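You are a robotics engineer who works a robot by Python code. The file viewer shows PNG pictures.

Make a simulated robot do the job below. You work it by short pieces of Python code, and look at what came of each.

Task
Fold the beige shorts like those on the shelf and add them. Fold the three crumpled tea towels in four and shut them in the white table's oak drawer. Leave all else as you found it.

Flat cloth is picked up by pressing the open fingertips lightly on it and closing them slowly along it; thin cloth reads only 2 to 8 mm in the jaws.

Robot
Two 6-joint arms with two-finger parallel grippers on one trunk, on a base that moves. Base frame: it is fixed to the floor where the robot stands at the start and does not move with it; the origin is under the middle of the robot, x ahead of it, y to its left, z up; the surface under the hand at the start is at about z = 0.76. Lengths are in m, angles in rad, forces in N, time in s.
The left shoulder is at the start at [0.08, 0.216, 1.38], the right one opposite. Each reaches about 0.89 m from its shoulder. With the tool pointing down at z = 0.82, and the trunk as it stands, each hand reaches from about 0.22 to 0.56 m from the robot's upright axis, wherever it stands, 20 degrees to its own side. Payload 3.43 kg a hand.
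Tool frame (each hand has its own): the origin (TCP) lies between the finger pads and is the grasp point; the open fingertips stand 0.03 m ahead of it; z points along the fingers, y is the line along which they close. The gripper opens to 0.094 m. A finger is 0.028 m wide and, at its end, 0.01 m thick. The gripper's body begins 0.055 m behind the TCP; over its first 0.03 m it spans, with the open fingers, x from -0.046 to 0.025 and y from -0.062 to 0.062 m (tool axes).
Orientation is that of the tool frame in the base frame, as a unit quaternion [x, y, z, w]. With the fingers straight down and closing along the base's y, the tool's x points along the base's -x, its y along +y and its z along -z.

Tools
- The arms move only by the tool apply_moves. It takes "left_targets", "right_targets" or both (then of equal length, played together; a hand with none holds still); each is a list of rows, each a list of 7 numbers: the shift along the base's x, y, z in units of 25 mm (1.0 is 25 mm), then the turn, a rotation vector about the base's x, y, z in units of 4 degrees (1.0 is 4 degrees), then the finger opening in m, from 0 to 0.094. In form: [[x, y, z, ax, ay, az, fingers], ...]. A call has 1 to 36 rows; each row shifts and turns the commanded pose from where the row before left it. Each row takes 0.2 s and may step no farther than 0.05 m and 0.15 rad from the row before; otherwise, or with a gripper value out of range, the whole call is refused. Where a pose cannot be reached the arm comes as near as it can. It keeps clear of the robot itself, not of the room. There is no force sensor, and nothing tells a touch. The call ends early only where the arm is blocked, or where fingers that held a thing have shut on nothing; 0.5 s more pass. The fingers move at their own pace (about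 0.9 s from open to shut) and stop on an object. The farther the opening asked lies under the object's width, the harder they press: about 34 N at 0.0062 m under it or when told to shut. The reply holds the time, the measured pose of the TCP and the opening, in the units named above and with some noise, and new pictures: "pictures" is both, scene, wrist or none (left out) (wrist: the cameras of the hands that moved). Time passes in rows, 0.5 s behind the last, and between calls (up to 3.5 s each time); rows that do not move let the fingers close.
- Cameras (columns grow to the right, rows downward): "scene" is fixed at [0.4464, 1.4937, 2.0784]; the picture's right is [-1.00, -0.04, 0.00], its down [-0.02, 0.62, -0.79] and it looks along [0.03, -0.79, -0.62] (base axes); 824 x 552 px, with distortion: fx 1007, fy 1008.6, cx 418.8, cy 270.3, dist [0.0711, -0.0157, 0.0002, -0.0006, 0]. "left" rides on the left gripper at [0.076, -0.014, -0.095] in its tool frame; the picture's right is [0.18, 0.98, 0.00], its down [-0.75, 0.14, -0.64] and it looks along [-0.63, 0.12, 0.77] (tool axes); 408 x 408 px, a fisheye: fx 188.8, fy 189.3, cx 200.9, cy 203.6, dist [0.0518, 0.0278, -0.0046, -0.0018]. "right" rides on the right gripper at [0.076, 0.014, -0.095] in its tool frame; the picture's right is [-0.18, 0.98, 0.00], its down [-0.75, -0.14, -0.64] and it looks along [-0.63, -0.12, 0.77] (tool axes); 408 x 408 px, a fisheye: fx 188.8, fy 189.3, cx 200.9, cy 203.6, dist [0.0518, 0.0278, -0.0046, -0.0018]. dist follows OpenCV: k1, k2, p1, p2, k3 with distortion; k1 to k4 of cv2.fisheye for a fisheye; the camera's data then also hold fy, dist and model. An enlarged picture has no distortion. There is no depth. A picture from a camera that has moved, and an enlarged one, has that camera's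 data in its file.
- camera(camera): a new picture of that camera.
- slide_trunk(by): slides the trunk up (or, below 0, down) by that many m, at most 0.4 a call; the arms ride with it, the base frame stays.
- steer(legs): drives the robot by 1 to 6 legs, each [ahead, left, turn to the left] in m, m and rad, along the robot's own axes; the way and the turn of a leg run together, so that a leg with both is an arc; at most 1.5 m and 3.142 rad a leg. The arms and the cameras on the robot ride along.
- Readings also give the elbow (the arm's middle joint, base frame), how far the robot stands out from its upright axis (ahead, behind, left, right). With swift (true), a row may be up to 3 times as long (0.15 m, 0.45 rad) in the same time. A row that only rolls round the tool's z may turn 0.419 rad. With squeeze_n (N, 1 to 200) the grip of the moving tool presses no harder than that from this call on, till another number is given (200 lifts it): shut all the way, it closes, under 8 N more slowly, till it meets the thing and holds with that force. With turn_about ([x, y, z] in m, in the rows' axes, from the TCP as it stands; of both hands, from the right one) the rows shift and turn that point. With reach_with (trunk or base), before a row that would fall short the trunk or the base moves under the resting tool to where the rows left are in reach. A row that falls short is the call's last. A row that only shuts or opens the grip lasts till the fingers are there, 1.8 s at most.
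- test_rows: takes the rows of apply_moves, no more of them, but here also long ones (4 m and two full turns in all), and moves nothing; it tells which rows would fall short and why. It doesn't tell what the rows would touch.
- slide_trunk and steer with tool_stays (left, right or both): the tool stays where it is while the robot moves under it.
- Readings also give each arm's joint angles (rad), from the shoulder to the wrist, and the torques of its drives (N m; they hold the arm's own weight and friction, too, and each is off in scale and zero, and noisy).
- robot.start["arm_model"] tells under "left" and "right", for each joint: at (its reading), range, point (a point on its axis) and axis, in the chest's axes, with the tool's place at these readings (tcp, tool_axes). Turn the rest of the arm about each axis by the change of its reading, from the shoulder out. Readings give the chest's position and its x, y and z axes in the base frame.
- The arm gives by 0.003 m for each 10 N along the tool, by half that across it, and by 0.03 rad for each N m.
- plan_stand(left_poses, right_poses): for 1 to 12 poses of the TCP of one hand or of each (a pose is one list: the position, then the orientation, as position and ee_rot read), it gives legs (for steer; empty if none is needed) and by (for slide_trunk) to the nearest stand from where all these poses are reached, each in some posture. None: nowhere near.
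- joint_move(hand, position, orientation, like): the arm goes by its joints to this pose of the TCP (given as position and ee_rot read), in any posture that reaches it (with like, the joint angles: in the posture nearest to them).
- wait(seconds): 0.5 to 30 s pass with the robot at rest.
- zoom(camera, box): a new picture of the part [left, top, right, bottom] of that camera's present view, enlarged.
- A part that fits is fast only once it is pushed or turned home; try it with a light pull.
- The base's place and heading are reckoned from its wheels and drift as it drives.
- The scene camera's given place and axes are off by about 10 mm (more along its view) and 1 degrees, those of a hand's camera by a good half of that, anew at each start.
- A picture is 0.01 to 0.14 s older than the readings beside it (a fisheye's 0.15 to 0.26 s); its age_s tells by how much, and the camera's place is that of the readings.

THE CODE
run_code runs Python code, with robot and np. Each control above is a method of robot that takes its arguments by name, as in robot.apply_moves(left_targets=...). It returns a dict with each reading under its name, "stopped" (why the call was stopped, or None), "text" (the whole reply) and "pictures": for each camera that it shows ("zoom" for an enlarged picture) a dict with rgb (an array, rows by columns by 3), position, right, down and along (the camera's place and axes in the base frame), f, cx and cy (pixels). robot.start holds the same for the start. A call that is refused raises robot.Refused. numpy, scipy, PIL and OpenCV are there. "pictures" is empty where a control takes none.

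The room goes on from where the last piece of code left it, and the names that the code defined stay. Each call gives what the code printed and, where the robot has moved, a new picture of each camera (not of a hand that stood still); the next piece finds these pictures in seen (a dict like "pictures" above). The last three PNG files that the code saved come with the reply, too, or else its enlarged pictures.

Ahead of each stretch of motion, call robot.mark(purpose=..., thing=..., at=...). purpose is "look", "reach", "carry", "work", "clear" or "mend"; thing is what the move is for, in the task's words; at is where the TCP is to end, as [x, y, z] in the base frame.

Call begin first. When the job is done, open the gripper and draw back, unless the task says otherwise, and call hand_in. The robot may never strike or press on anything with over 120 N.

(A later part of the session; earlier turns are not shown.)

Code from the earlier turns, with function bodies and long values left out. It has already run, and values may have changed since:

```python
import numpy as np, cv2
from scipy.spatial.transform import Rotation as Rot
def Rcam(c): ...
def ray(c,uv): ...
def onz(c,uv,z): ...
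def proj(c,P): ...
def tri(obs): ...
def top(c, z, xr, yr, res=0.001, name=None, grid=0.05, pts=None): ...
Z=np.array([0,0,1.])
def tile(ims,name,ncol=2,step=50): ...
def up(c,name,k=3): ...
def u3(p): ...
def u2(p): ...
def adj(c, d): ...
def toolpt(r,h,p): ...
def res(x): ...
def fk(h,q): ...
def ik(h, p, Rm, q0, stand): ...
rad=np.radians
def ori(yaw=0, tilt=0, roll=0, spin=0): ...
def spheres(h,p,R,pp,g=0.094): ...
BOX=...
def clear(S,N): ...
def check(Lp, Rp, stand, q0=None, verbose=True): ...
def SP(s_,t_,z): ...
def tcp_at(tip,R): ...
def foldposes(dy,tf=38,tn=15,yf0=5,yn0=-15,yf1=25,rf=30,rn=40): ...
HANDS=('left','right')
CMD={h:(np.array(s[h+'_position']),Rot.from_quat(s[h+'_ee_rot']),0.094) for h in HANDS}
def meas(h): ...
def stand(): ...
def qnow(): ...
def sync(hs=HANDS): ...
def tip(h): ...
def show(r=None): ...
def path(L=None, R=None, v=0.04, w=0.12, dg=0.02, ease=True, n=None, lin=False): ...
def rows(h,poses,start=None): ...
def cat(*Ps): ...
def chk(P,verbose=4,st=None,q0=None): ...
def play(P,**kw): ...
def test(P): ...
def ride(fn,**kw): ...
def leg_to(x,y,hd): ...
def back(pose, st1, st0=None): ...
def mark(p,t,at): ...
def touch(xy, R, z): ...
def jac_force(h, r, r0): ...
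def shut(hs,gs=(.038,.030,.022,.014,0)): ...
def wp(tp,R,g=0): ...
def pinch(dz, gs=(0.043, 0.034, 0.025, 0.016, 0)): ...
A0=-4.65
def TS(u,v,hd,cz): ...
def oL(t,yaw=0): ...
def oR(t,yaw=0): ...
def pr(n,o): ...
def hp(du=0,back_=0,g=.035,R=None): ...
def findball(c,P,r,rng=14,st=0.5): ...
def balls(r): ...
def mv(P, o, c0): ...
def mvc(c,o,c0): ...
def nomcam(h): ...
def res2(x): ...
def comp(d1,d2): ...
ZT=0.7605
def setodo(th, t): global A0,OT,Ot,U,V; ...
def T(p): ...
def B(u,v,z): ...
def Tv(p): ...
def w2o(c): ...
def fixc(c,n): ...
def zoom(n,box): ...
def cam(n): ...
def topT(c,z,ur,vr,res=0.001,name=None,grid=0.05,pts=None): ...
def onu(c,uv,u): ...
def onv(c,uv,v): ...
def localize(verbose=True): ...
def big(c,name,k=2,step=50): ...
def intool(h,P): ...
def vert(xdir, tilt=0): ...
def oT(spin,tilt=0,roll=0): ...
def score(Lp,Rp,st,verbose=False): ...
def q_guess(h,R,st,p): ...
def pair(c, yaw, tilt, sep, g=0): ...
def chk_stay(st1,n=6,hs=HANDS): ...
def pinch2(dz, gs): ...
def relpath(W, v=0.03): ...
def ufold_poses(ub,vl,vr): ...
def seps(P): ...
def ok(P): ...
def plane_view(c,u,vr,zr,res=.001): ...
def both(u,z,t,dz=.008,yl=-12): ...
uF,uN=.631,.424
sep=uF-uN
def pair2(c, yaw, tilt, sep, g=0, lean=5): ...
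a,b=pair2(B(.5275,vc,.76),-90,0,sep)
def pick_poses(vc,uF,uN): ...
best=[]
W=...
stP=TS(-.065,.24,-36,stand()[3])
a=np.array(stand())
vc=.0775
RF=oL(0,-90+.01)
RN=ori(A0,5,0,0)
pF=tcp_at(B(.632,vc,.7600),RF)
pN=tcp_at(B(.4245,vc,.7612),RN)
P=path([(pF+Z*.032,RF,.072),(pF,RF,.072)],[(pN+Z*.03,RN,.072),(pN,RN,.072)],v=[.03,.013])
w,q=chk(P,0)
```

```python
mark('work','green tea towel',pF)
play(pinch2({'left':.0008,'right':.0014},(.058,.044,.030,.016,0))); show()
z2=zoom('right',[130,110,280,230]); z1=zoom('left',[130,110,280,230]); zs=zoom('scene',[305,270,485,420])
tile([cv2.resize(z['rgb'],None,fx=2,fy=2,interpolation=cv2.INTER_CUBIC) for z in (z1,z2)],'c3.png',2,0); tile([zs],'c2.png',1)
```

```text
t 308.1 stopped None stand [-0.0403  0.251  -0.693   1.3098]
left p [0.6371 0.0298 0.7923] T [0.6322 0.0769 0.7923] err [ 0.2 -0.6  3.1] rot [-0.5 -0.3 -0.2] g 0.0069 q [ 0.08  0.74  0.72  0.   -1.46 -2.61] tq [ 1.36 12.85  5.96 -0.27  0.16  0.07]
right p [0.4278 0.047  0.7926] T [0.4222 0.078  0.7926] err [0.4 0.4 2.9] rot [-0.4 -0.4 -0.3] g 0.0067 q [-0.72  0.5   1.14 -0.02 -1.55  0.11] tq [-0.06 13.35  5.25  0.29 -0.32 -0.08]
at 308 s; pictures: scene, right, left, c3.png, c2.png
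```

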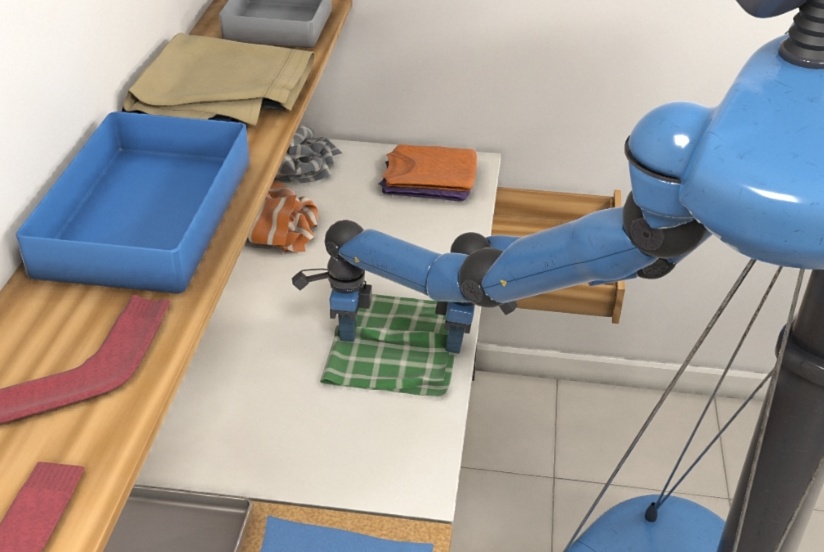

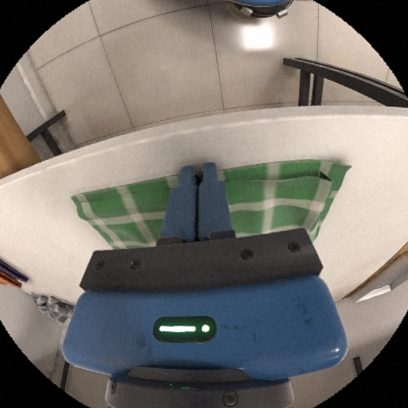

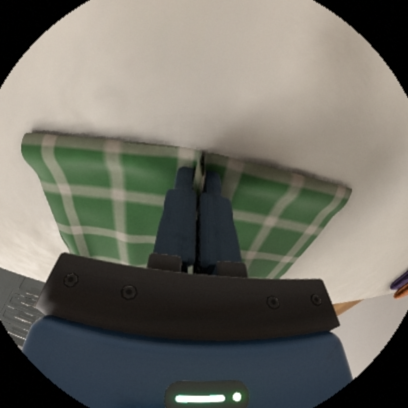

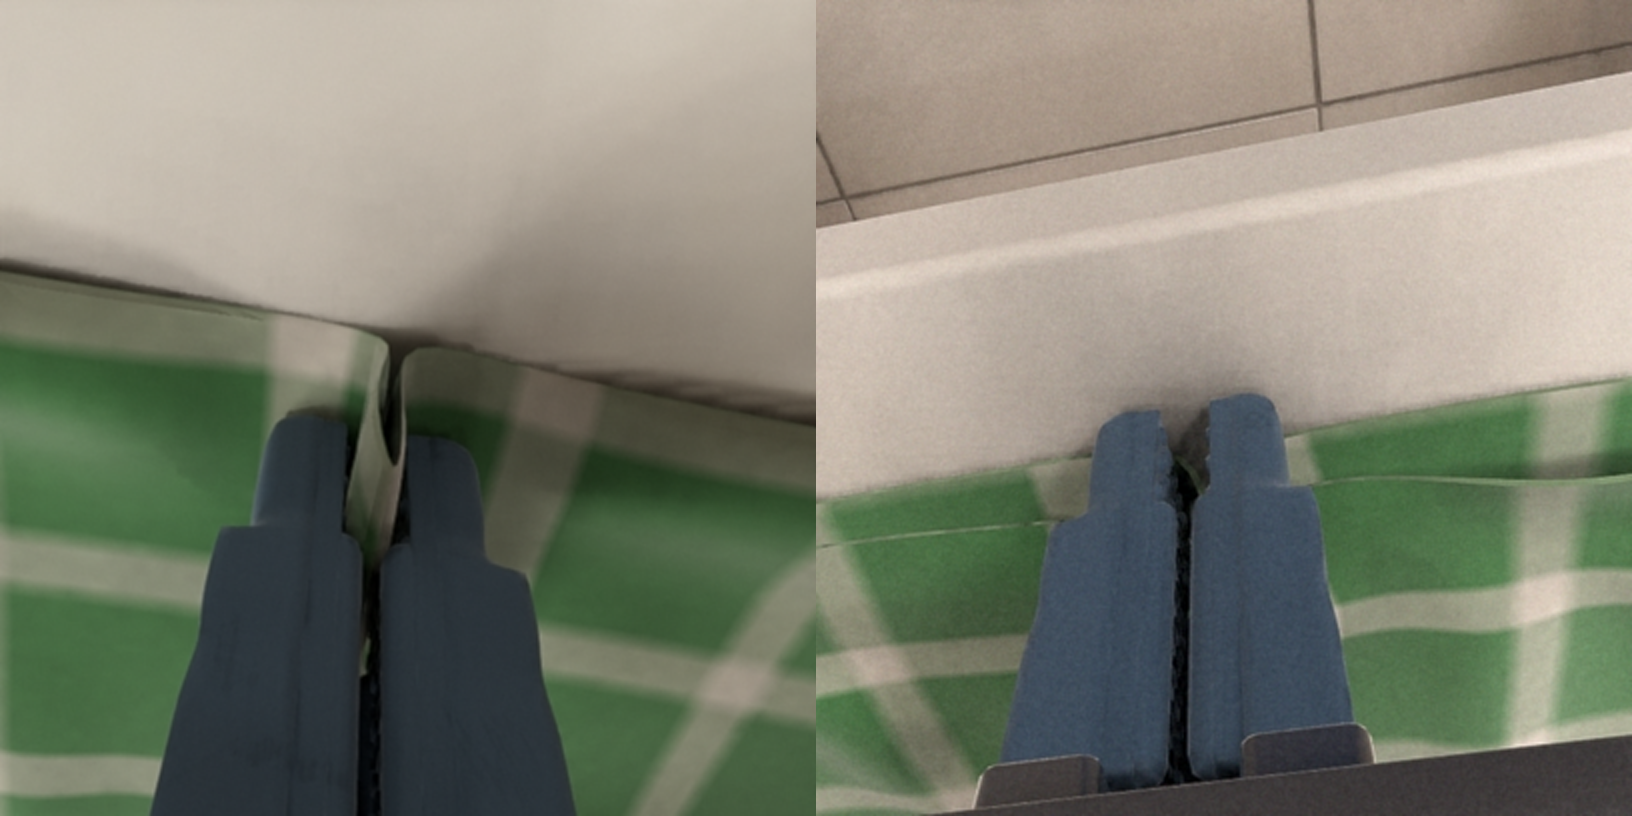

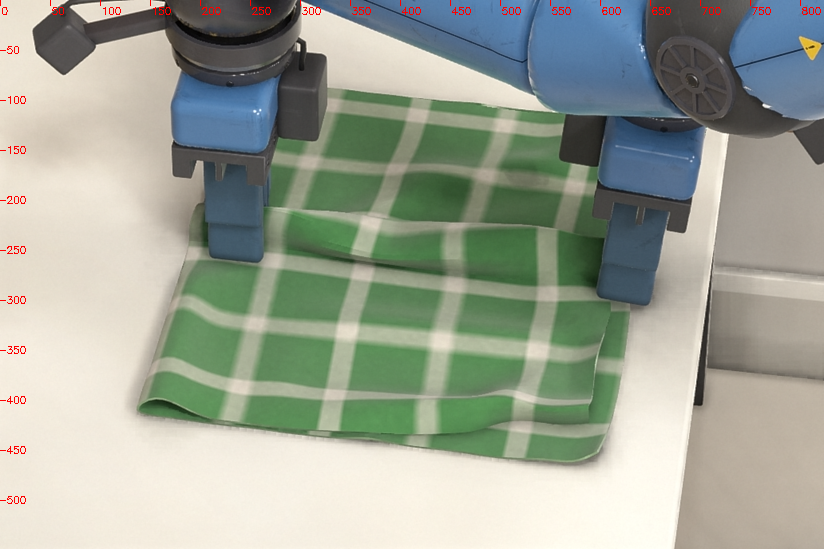

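```python
sep=.632-.4245; um=(.632+.4245)/2
W=[pair2(B(um,vc,.81),-88.5,3,sep)]
P=path([w[0] for w in W],[w[1] for w in W],v=.018,ease=False); w,q=chk(P,0)
mark('work','green tea towel',P['left'][-1][0]); play(P); show()
z2=zoom('right',[90,100,320,250]); up(z2,'c3.png',2)
```

```text
rows 3 worst 0.032
t 309.2 stopped None stand [-0.0403  0.251  -0.693   1.3097]
left p [0.6369 0.0341 0.84  ] T [0.6317 0.0812 0.84  ] err [-0.3 -0.6  0. ] rot [ 0.2 -0.1  0.2] g 0.0067 q [ 0.1   0.68  0.99  0.04 -1.64 -2.6 ] tq [ 0.37 15.34  8.36 -0.1   0.19  0.04]
right p [0.4271 0.0448 0.8396] T [0.4217 0.0757 0.8396] err [-0.2 -0.5 -0.2] rot [ 0.  -0.1 -0.1] g 0.0067 q [-0.74  0.51  1.28 -0.06 -1.7   0.08] tq [ 0.11 17.37  7.05  0.04  0.13 -0.1 ]
at 310 s; pictures: scene, right, left, c3.png
```

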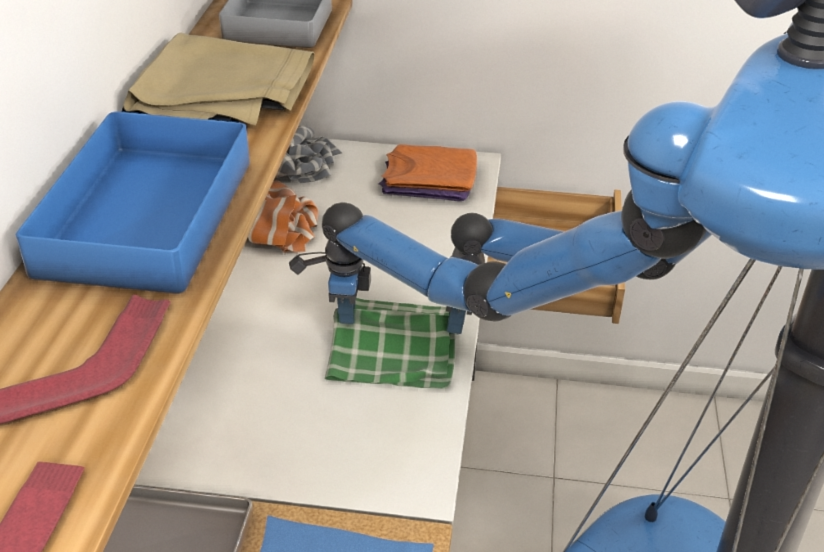

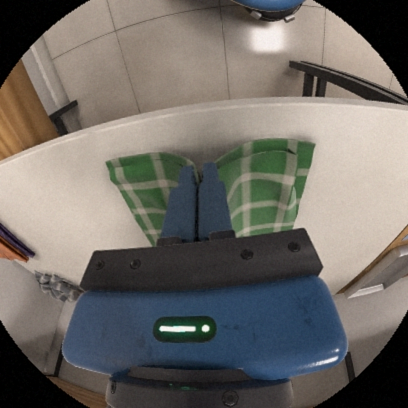

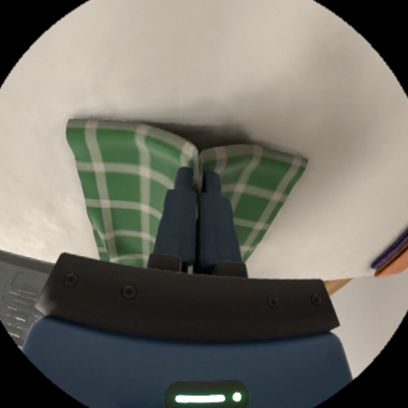

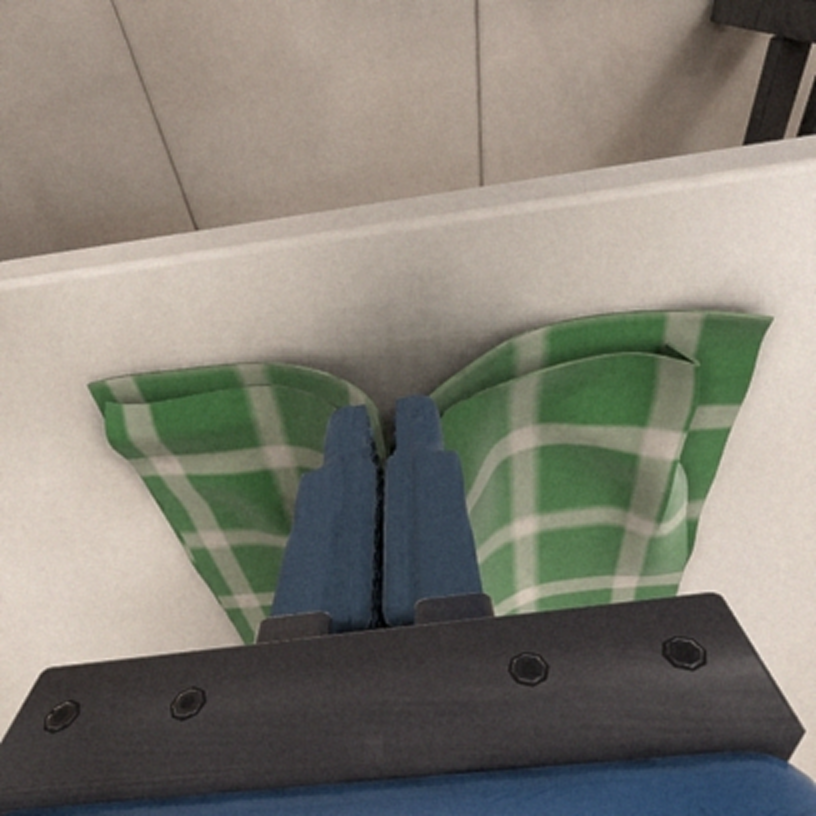

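```python
stD=TS(-.15,-.02,-22,stand()[3]); vD=-.3985
hov=pair2(B(.315,vD,.925),0,26,sep)
hb=[back(h_,stD) for h_ in hov]; print([T(h_[0]).round(3) for h_ in hb])
W=[pair2(B(um,vc-.005,.865),-80,14,sep),pair2(B(um-.005,vc-.03,.92),-64,27,sep),pair2(B(.43,-.08,.93),-38,27,sep),hb]
P=path([w[0] for w in W],[w[1] for w in W],v=[.025,.03,.04,.04]); w,q=chk(P,3)
if w>.004 and ok(P):
    mark('carry','green tea towel',hov[0][0]); play(P)
    ride(robot.steer,legs=[leg_to(*stD[:3])]); localize(); show()
    zs=zoom('scene',[440,120,660,330]); tile([zs],'c2.png',1)
```

```text
[array([ 0.316, -0.126,  0.952]), array([ 0.268, -0.33 ,  0.952])]
 0 l e0.000 q[ 0.12  0.66  1.06  0.07 -1.67 -2.58] dq0.07 m0.34 (0.084, 'shelf', 'fore') | r e0.000 q[-0.75  0.51  1.3  -0.09 -1.73  0.05] dq0.03 m0.27 (0.107, 'table', 'finger') | arms 0.033 fore/fore
 3 l e0.000 q[ 0.2   0.54  1.44  0.24 -1.76 -2.39] dq0.13 m0.24 (0.091, 'shelf', 'cam') | r e0.000 q[-0.78  0.51  1.48 -0.31 -1.85 -0.22] dq0.12 m0.16 (0.17, 'table', 'finger') | arms 0.064 fore/fore
 6 l e0.000 q[ 0.18  0.4   1.74  0.26 -1.74 -2.07] dq0.12 m0.27 (0.11, 'shelf', 'cam') | r e0.000 q[-0.69  0.43  1.69 -0.38 -1.8  -0.64] dq0.14 m0.21 (0.205, 'table', 'finger') | arms 0.114 fore/fore
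 9 l e0.000 q[-0.13  0.31  1.92 -0.   -1.75 -1.56] dq0.18 m0.25 (0.204, 'table', 'upper') | r e0.000 q[-0.37  0.3   1.92 -0.14 -1.76 -1.16] dq0.18 m0.25 (0.212, 'table', 'finger') | arms 0.114 body/body
12 l e0.000 q[-0.45  0.33  1.89 -0.25 -1.81 -1.1 ] dq0.15 m0.20 (0.212, 'table', 'finger') | r e0.000 q[-0.04  0.3   1.93  0.13 -1.77 -1.62] dq0.15 m0.24 (0.218, 'dr_left', 'finger') | arms 0.115 body/body
15 l e0.000 q[-0.72  0.45  1.68 -0.42 -1.87 -0.68] dq0.13 m0.13 (0.216, 'table', 'finger') | r e0.000 q[ 0.22  0.38  1.79  0.33 -1.81 -2.03] dq0.12 m0.19 (0.225, 'dr_front', 'upper') | arms 0.115 body/body
16 l e0.000 q[-0.75  0.48  1.63 -0.43 -1.88 -0.62] dq0.06 m0.13 (0.219, 'table', 'finger') | r e0.000 q[ 0.25  0.4   1.76  0.35 -1.82 -2.08] dq0.06 m0.19 (0.226, 'dr_front', 'upper') | arms 0.108 fore/fore
rows 17 worst 0.019
localize 3 [ 0.005  -0.0018 -0.0039] [ 0.   0.6  0.5  0.  -0.3 -1. ] total -0.67
t 315.6 stopped None stand [-0.1504 -0.0051 -0.458   1.3097]
left p [ 0.278  -0.3126  0.9515] T [ 0.3045 -0.2952  0.9515] err [0. 0. 0.] rot [0. 0. 0.] g 0.0065 q [-0.75  0.48  1.63 -0.44 -1.88 -0.62] tq [ 1.19 12.25  8.   -0.45  0.26  0.08]
right p [ 0.2632 -0.5217  0.9505] T [ 0.305  -0.5048  0.9505] err [0. 0. 0.] rot [0. 0. 0.] g 0.0063 q [ 0.25  0.4   1.76  0.34 -1.82 -2.08] tq [-0.07 14.98  7.14  0.5   0.44 -0.12]
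at 317 s; pictures: scene, right, left, c2.png
```

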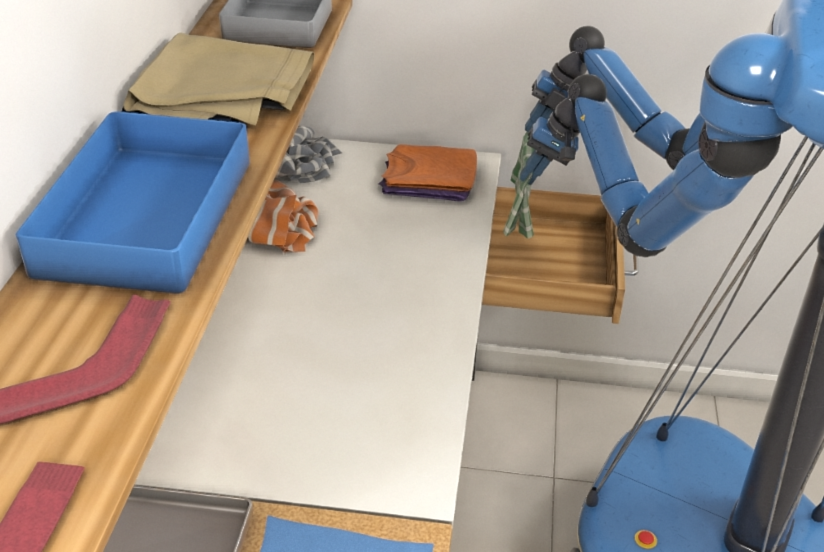

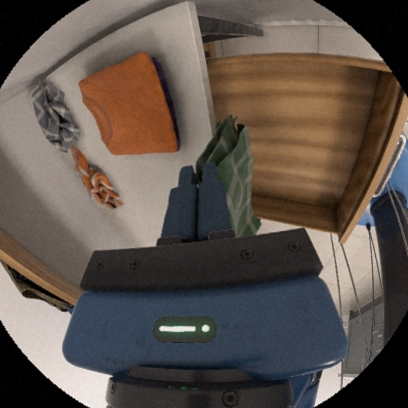

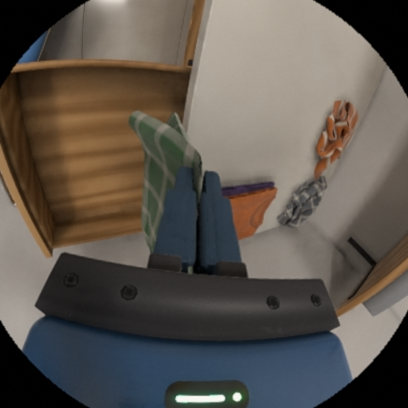

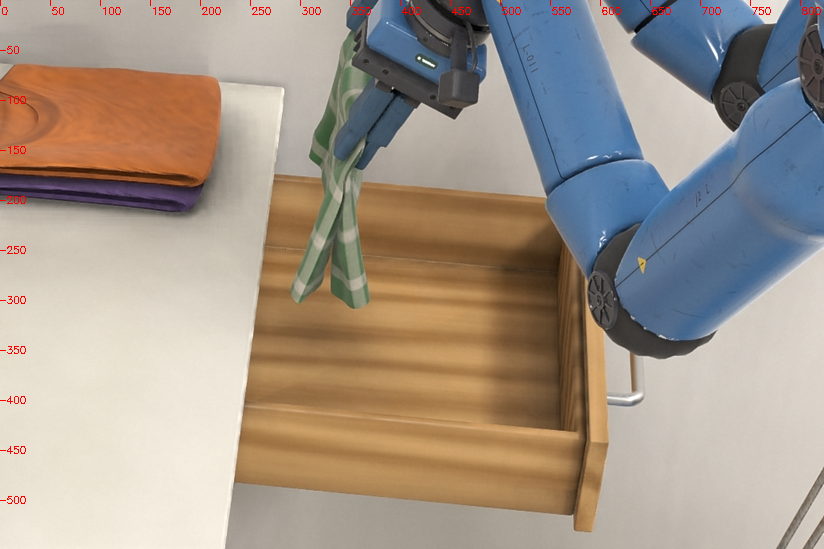

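```python
cl=cam('left'); cr=cam('right'); cs=cam('scene')
pr('near half',[(zs,[[358,308]]),(cl,[[133,117]])]); pr('far half',[(zs,[[295,301]]),(cl,[[175,114]])])
rg=((0.03,0.45),(-0.65,-0.15),0.001)
tile([topT(cl,.722,*rg),topT(cr,.722,*rg),topT(cs,.722,*rg),topT(cl,.64,*rg),topT(cr,.64,*rg),topT(cs,.64,*rg)],'c1.png',3,0)
```

```text
near half [ 0.2954 -0.2814  0.782 ] [0.0008 0.0008]
far half [ 0.3487 -0.2748  0.7882] [0.0002 0.0002]
at 317 s; pictures: c1.png
```

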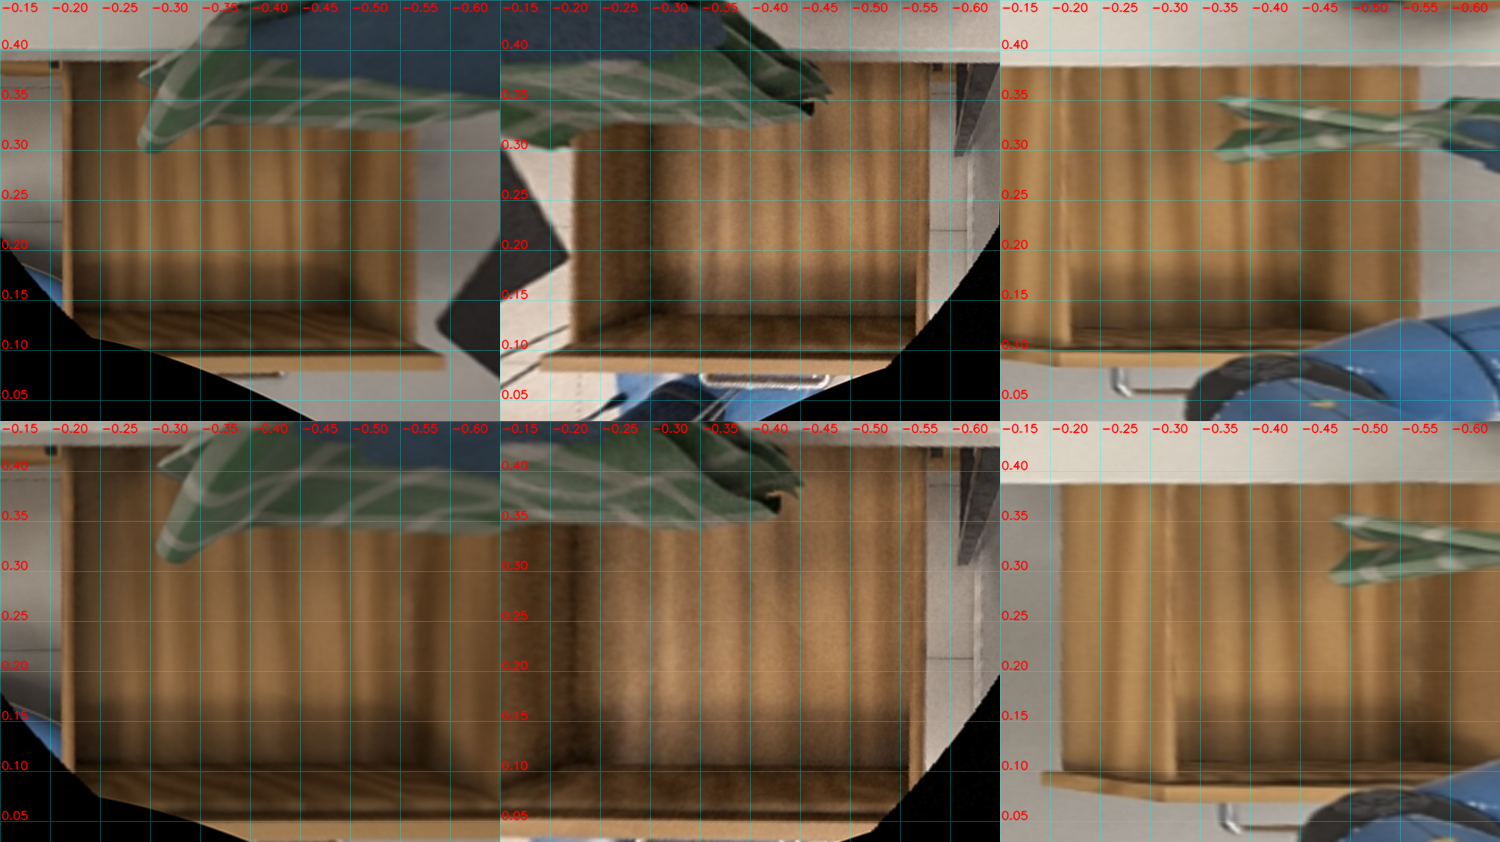

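```python
BOX['dr_front']=((0.08,-0.60,0.62),(0.108,-0.185,0.735))
def drawer_path(sep,vD,dz=0,du=0):
    W=[pair2(B(.337+du,vD,.85+dz),0,22,sep),pair2(B(.335+du,vD,.798+dz),0,20,sep),pair2(B(.308+du,vD,.772+dz),0,18,sep),pair2(B(.258+du,vD,.728+dz),0,14,sep),pair2(B(.203+du,vD,.664+dz),0,10,sep)]
    return path([w[0] for w in W],[w[1] for w in W],v=[.035,.028,.02,.024,.024])
sync(); P=drawer_path(sep,vD); w,q=chk(P,3)
if w>.004 and ok(P):
    mark('carry','green tea towel',P['left'][-1][0]); play(P); show()
    zs=zoom('scene',[470,160,650,330]); tile([zs],'c2.png',1)
```

```text
0 l e0.000 q[-0.74  0.47  1.6  -0.42 -1.84 -0.61] dq0.04 m0.16 (0.208, 'table', 'finger') | r e0.000 q[ 0.24  0.4   1.72  0.34 -1.79 -2.09] dq0.04 m0.22 (0.044, 'side', 'cam') | arms 0.106 fore/fore
 3 l e0.000 q[-0.69  0.45  1.37 -0.32 -1.63 -0.55] dq0.07 m0.37 (0.122, 'table', 'finger') | r e0.000 q[ 0.21  0.39  1.45  0.28 -1.59 -2.14] dq0.08 m0.42 (0.044, 'side', 'cam') | arms 0.104 fore/fore
 6 l e0.000 q[-0.72  0.41  1.28 -0.28 -1.55 -0.48] dq0.03 m0.46 (0.091, 'dr_left', 'finger') | r e0.000 q[ 0.23  0.33  1.39  0.25 -1.52 -2.19] dq0.03 m0.48 (0.044, 'side', 'cam') | arms 0.100 fore/fore
 9 l e0.000 q[-0.79  0.37  1.21 -0.22 -1.49 -0.39] dq0.03 m0.52 (0.065, 'dr_left', 'finger') | r e0.000 q[ 0.28  0.25  1.38  0.22 -1.5  -2.25] dq0.03 m0.51 (0.044, 'side', 'cam') | arms 0.094 fore/fore
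12 l e0.000 q[-0.85  0.36  1.07 -0.18 -1.37 -0.31] dq0.05 m0.63 (0.026, 'dr_front', 'body') | r e0.000 q[ 0.32  0.19  1.31  0.19 -1.42 -2.31] dq0.03 m0.59 (0.026, 'dr_front', 'body') | arms 0.089 fore/fore
13 l e0.000 q[-0.86  0.36  1.04 -0.17 -1.35 -0.3 ] dq0.03 m0.66 (0.018, 'dr_front', 'body') | r e0.000 q[ 0.33  0.19  1.29  0.18 -1.41 -2.32] dq0.02 m0.60 (0.018, 'dr_front', 'body') | arms 0.089 fore/fore
rows 14 worst 0.018
t 319.9 stopped None stand [-0.1503 -0.0047 -0.458   1.3098]
left p [ 0.1721 -0.3011  0.6942] T [ 0.1981 -0.2915  0.6942] err [0.5 3.3 0.7] rot [-0.2  0.   0.3] g 0.0065 q [-0.85  0.36  1.05 -0.17 -1.35 -0.3 ] tq [ 1.05 10.68  8.36 -0.18 -0.11  0.05]
right p [ 0.1567 -0.5104  0.6947] T [ 0.198  -0.5013  0.6947] err [0.4 3.5 1.3] rot [-0.5 -0.1  0.2] g 0.0063 q [ 0.32  0.18  1.3   0.18 -1.4  -2.32] tq [ 0.29 11.58  7.34  0.18  0.08 -0.07]
at 320 s; pictures: scene, right, left, c2.png
```

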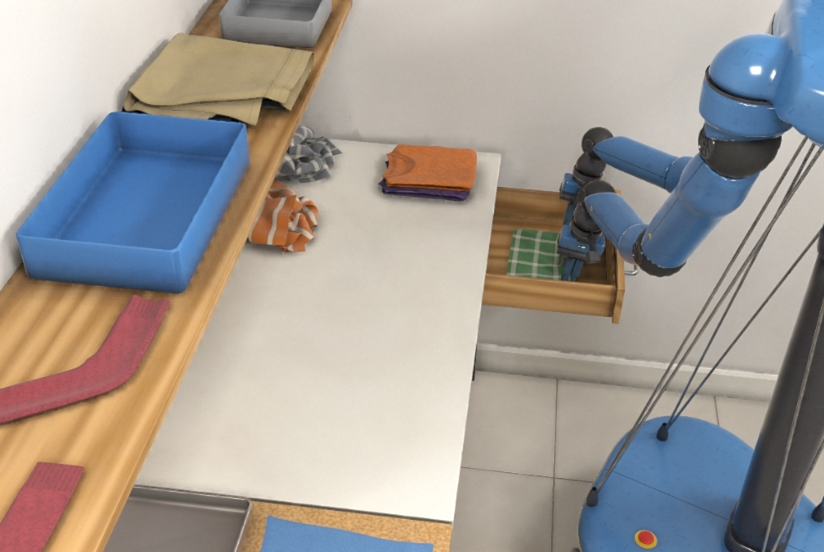

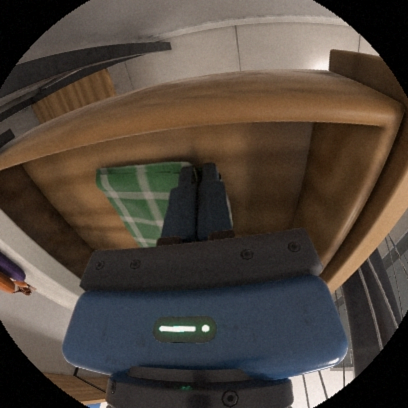

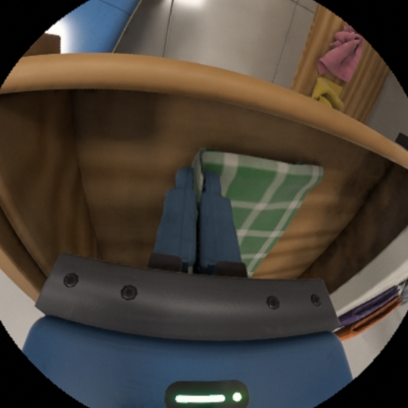

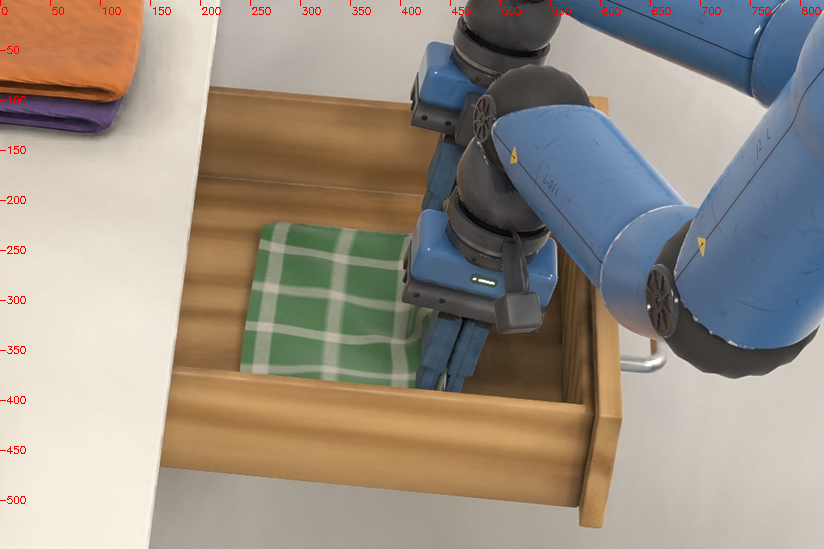

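```python
def drawer_release(sep,vD,dz=0,du=0):
    P0={h:[(CMD[h][0],CMD[h][1],.03)] for h in HANDS}
    W=[pair2(B(.196+du,vD,.682+dz),0,10,sep,.038),pair2(B(.19+du,vD,.715+dz),0,12,sep,.04),pair2(B(.235+du,vD+.01,.83+dz),0,24,sep,.04)]
    return cat(P0,path([w[0] for w in W],[w[1] for w in W],v=[.014,.022,.04]))
P=drawer_release(sep,vD); w,q=chk(P,0)
mark('clear','green tea towel',P['left'][-1][0]); play(P); show()
zs=zoom('scene',[470,160,650,330]); cl=cam('left'); cr=cam('right')
rg=((0.08,0.42),(-0.6,-0.2),0.0007)
tile([topT(zs,.65,*rg),topT(cl,.65,*rg),topT(cr,.65,*rg)],'c1.png',3,0); tile([zs],'c2.png',1)
```

```text
rows 9 worst 0.018
t 323.5 stopped None stand [-0.1503 -0.0047 -0.458   1.3097]
left p [ 0.1974 -0.2934  0.858 ] T [ 0.2228 -0.2819  0.858 ] err [0.2 2.8 0.6] rot [-0.2 -0.1 -0. ] g 0.0399 q [-0.89  0.3   1.61 -0.41 -1.76 -0.4 ] tq [ 0.49 10.16  8.21 -0.46  0.16  0.1 ]
right p [ 0.1825 -0.5027  0.8591] T [ 0.2232 -0.4918  0.8591] err [0.5 3.1 1.8] rot [-0.1  0.2 -0.1] g 0.0395 q [ 0.34  0.14  1.83  0.34 -1.7  -2.23] tq [ 0.08 11.01  7.21  0.45  0.36 -0.08]
at 324 s; pictures: scene, right, left, c1.png, c2.png
```

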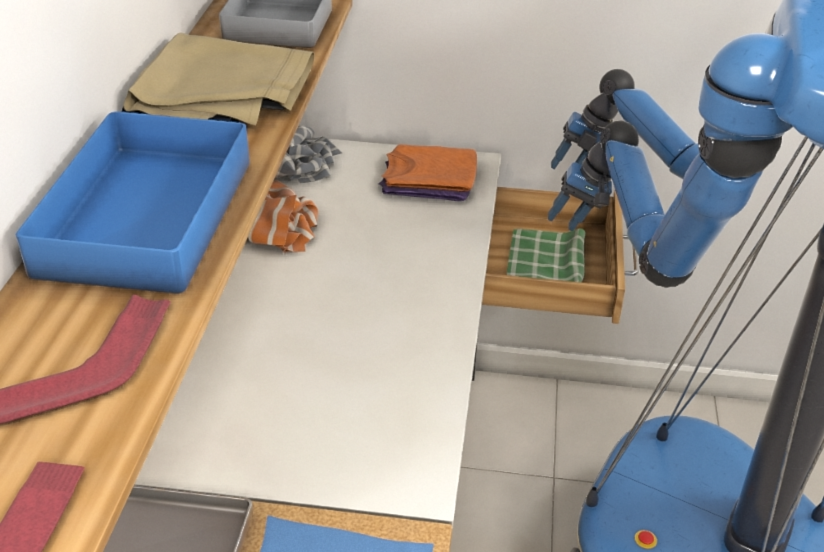

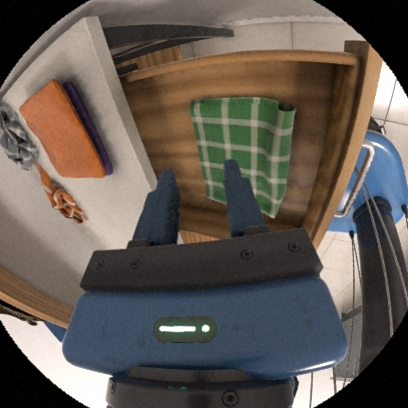

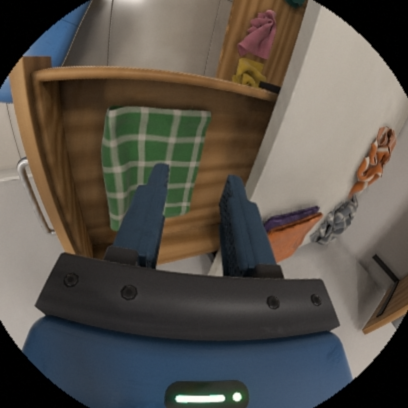

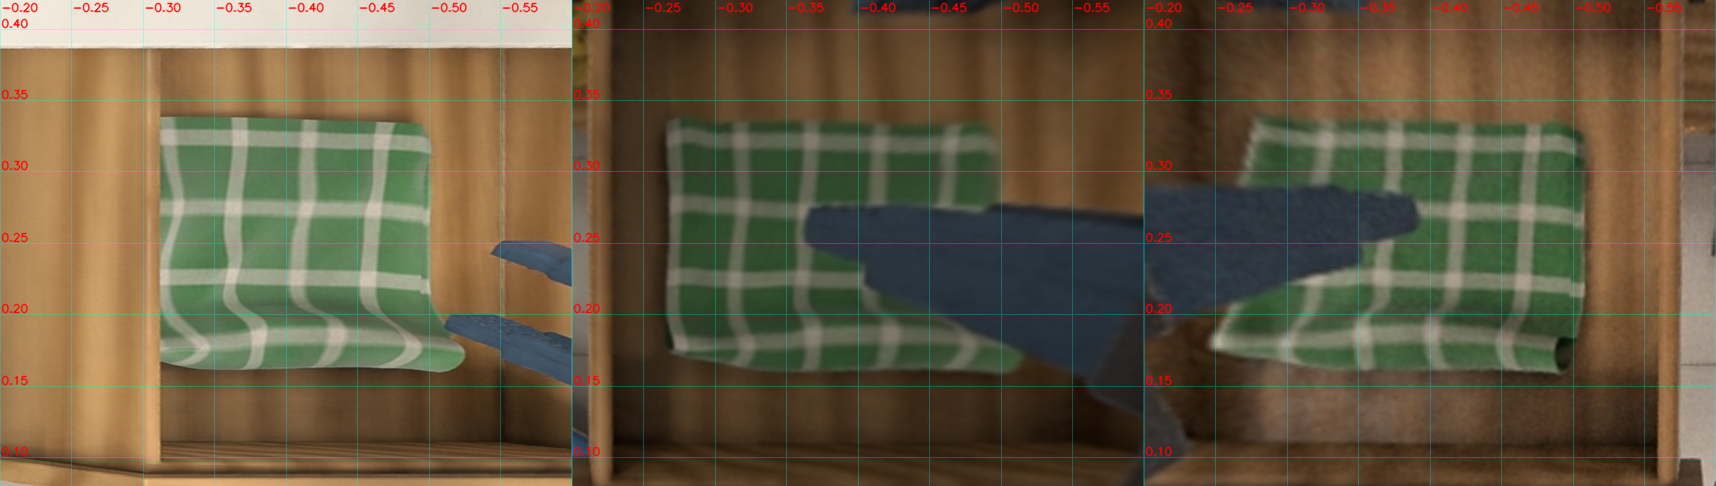

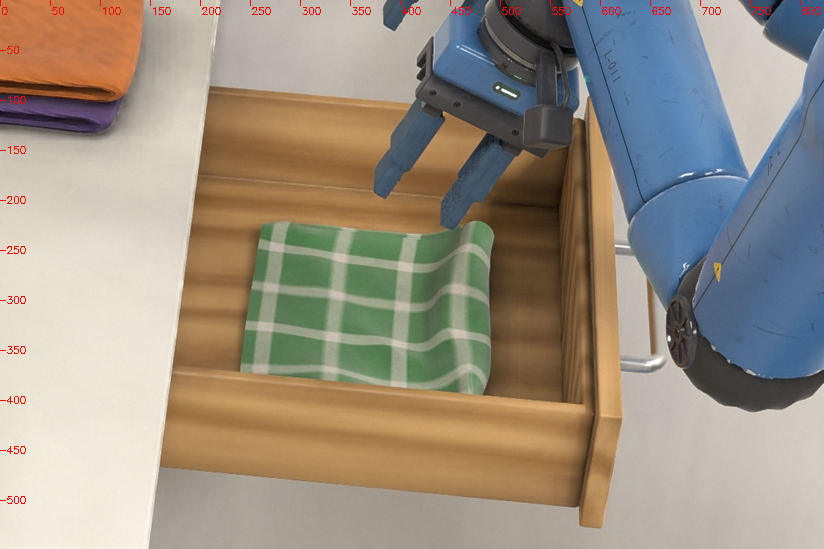

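```python
zo=zoom('scene',[235,175,335,260]); zg=zoom('scene',[262,115,352,190])
zl=zoom('left',[355,115,408,205]); zr=zoom('right',[25,155,100,230])
tile([zo,zg],'d1.png',2); tile([cv2.resize(z['rgb'],None,fx=2,fy=2,interpolation=cv2.INTER_CUBIC) for z in (zl,zr)],'d2.png',2)
tile([topT(cam('scene'),ZT+.015,(.68,.96),(-.66,-.1),.0005)],'d3.png',1,0)
```

```text
at 324 s; pictures: d1.png, d2.png, d3.png
```

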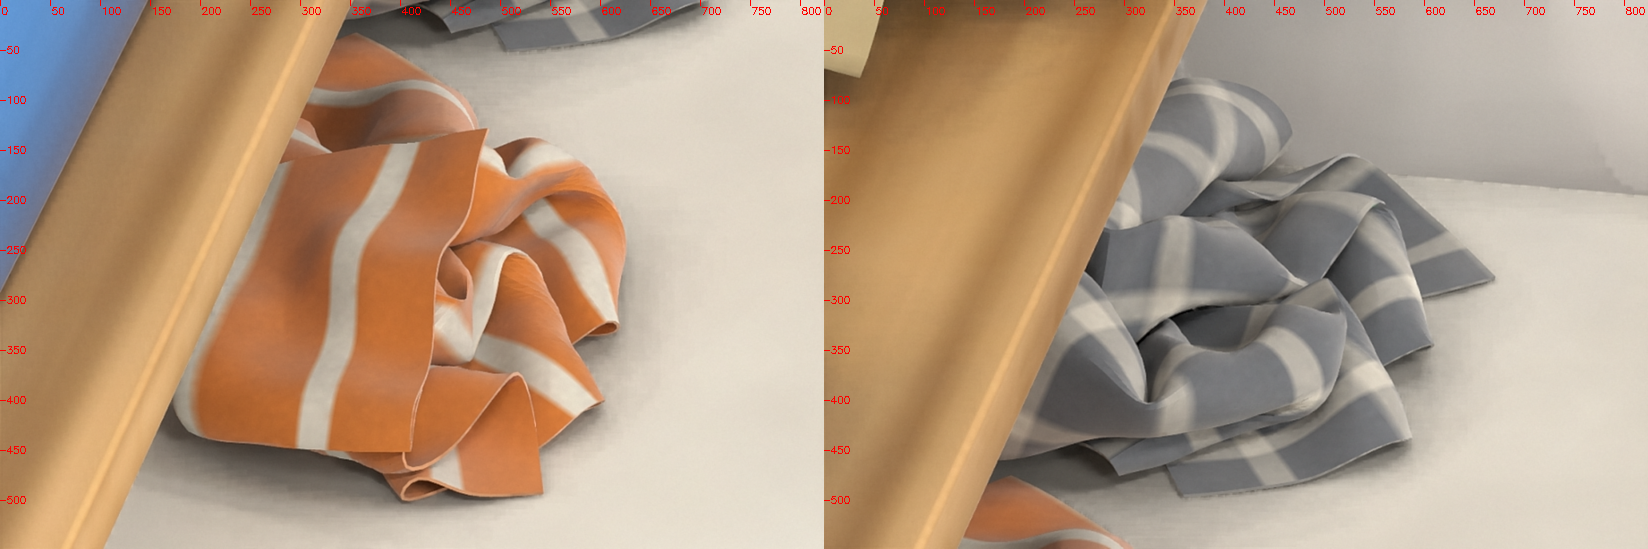

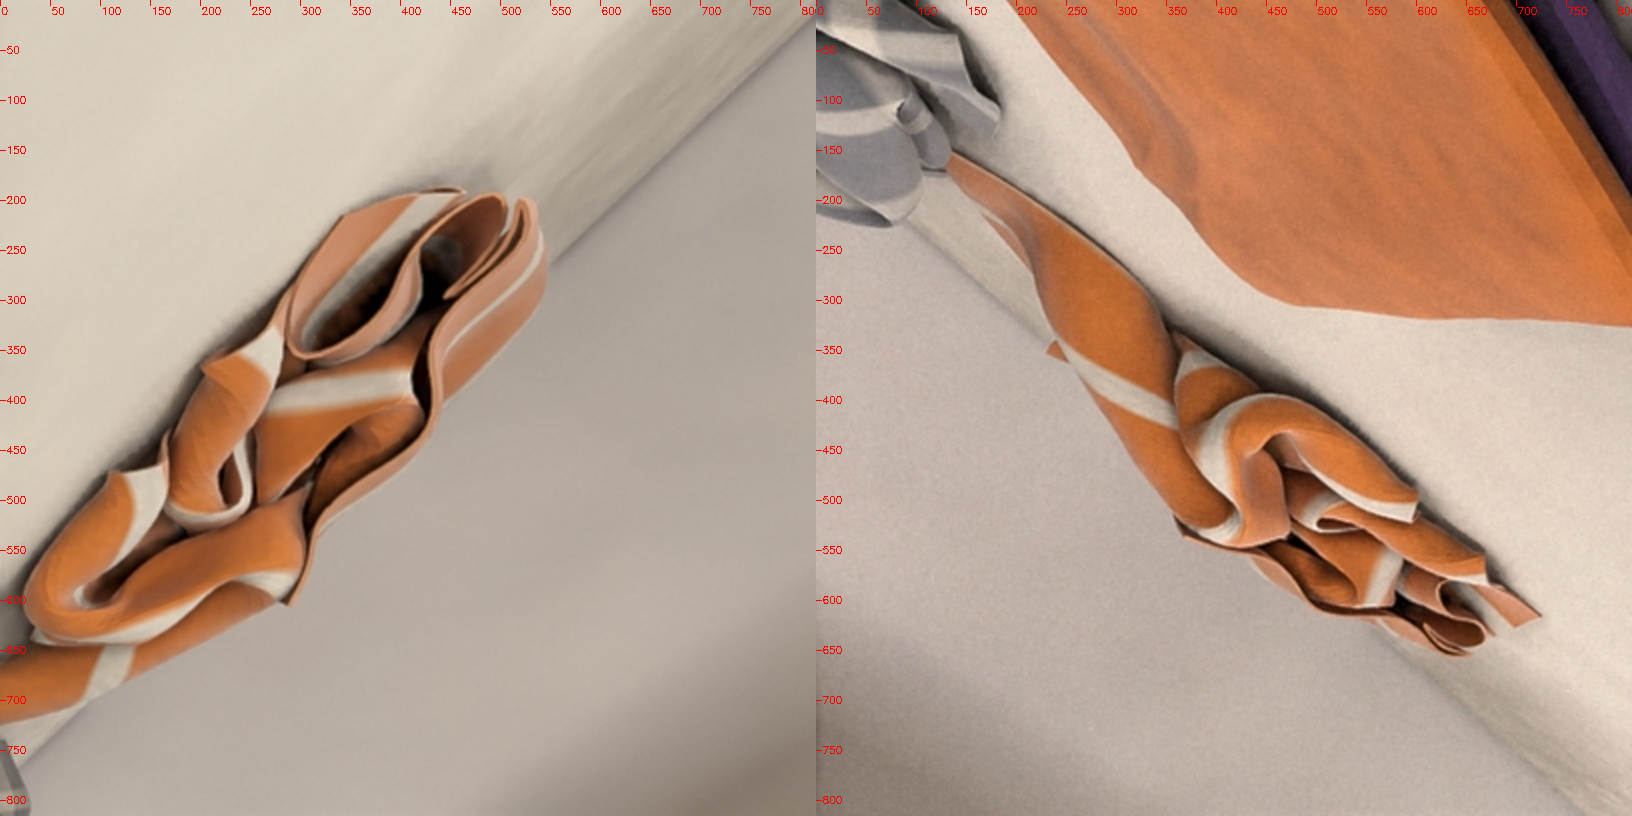

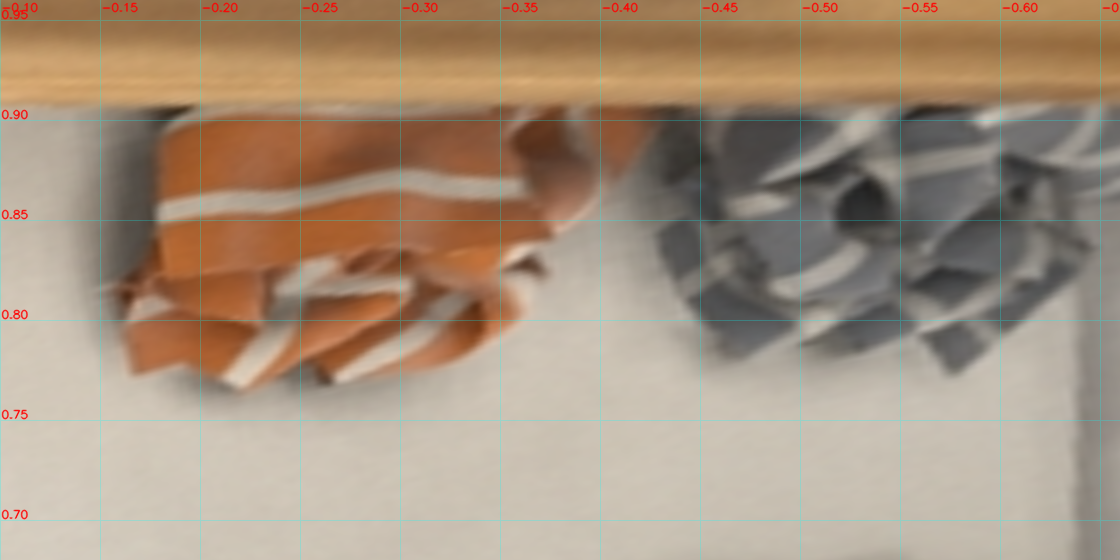

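```python
pr('O1',[(zo,[[487,129]]),(zl,[[291/2,605/2]]),(zr,[[368/2,536/2]])])
pr('fold',[(zo,[[410,452]]),(zl,[[520/2,201/2]]),(zr,[[652/2,655/2]])])
pr('O2',[(zl,[[445/2,298/2]]),(zr,[[607/2,625/2]])])
pr('O3',[(zo,[[542,493]]),(zl,[[341/2,215/2]]),(zr,[[725/2,616/2]])])
pr('edge mid hump',[(zo,[[440,258]]),(zl,[[432/2,430/2]])])
pr('edge 2',[(zo,[[470,205]]),(zl,[[312/2,535/2]])])
zr2=zoom('right',[0,95,60,175]); zl2=zoom('left',[305,185,370,255])
tile([cv2.resize(z['rgb'],None,fx=2,fy=2,interpolation=cv2.INTER_CUBIC) for z in (zl2,zr2)],'d2.png',2)
```

```text
O1 [ 0.82   -0.3013  0.8269] [0.0019 0.0043 0.0038]
fold [ 0.8184 -0.1703  0.7859] [0.0028 0.0042 0.0041]
O2 [ 0.8309 -0.1966  0.7884] [0.0025 0.0025]
O3 [ 0.7778 -0.1849  0.761 ] [0.0018 0.004  0.0037]
edge mid hump [ 0.8189 -0.2331  0.8192] [0.0002 0.0002]
edge 2 [ 0.8182 -0.2732  0.8163] [0.0022 0.0022]
at 324 s; pictures: d2.png
```

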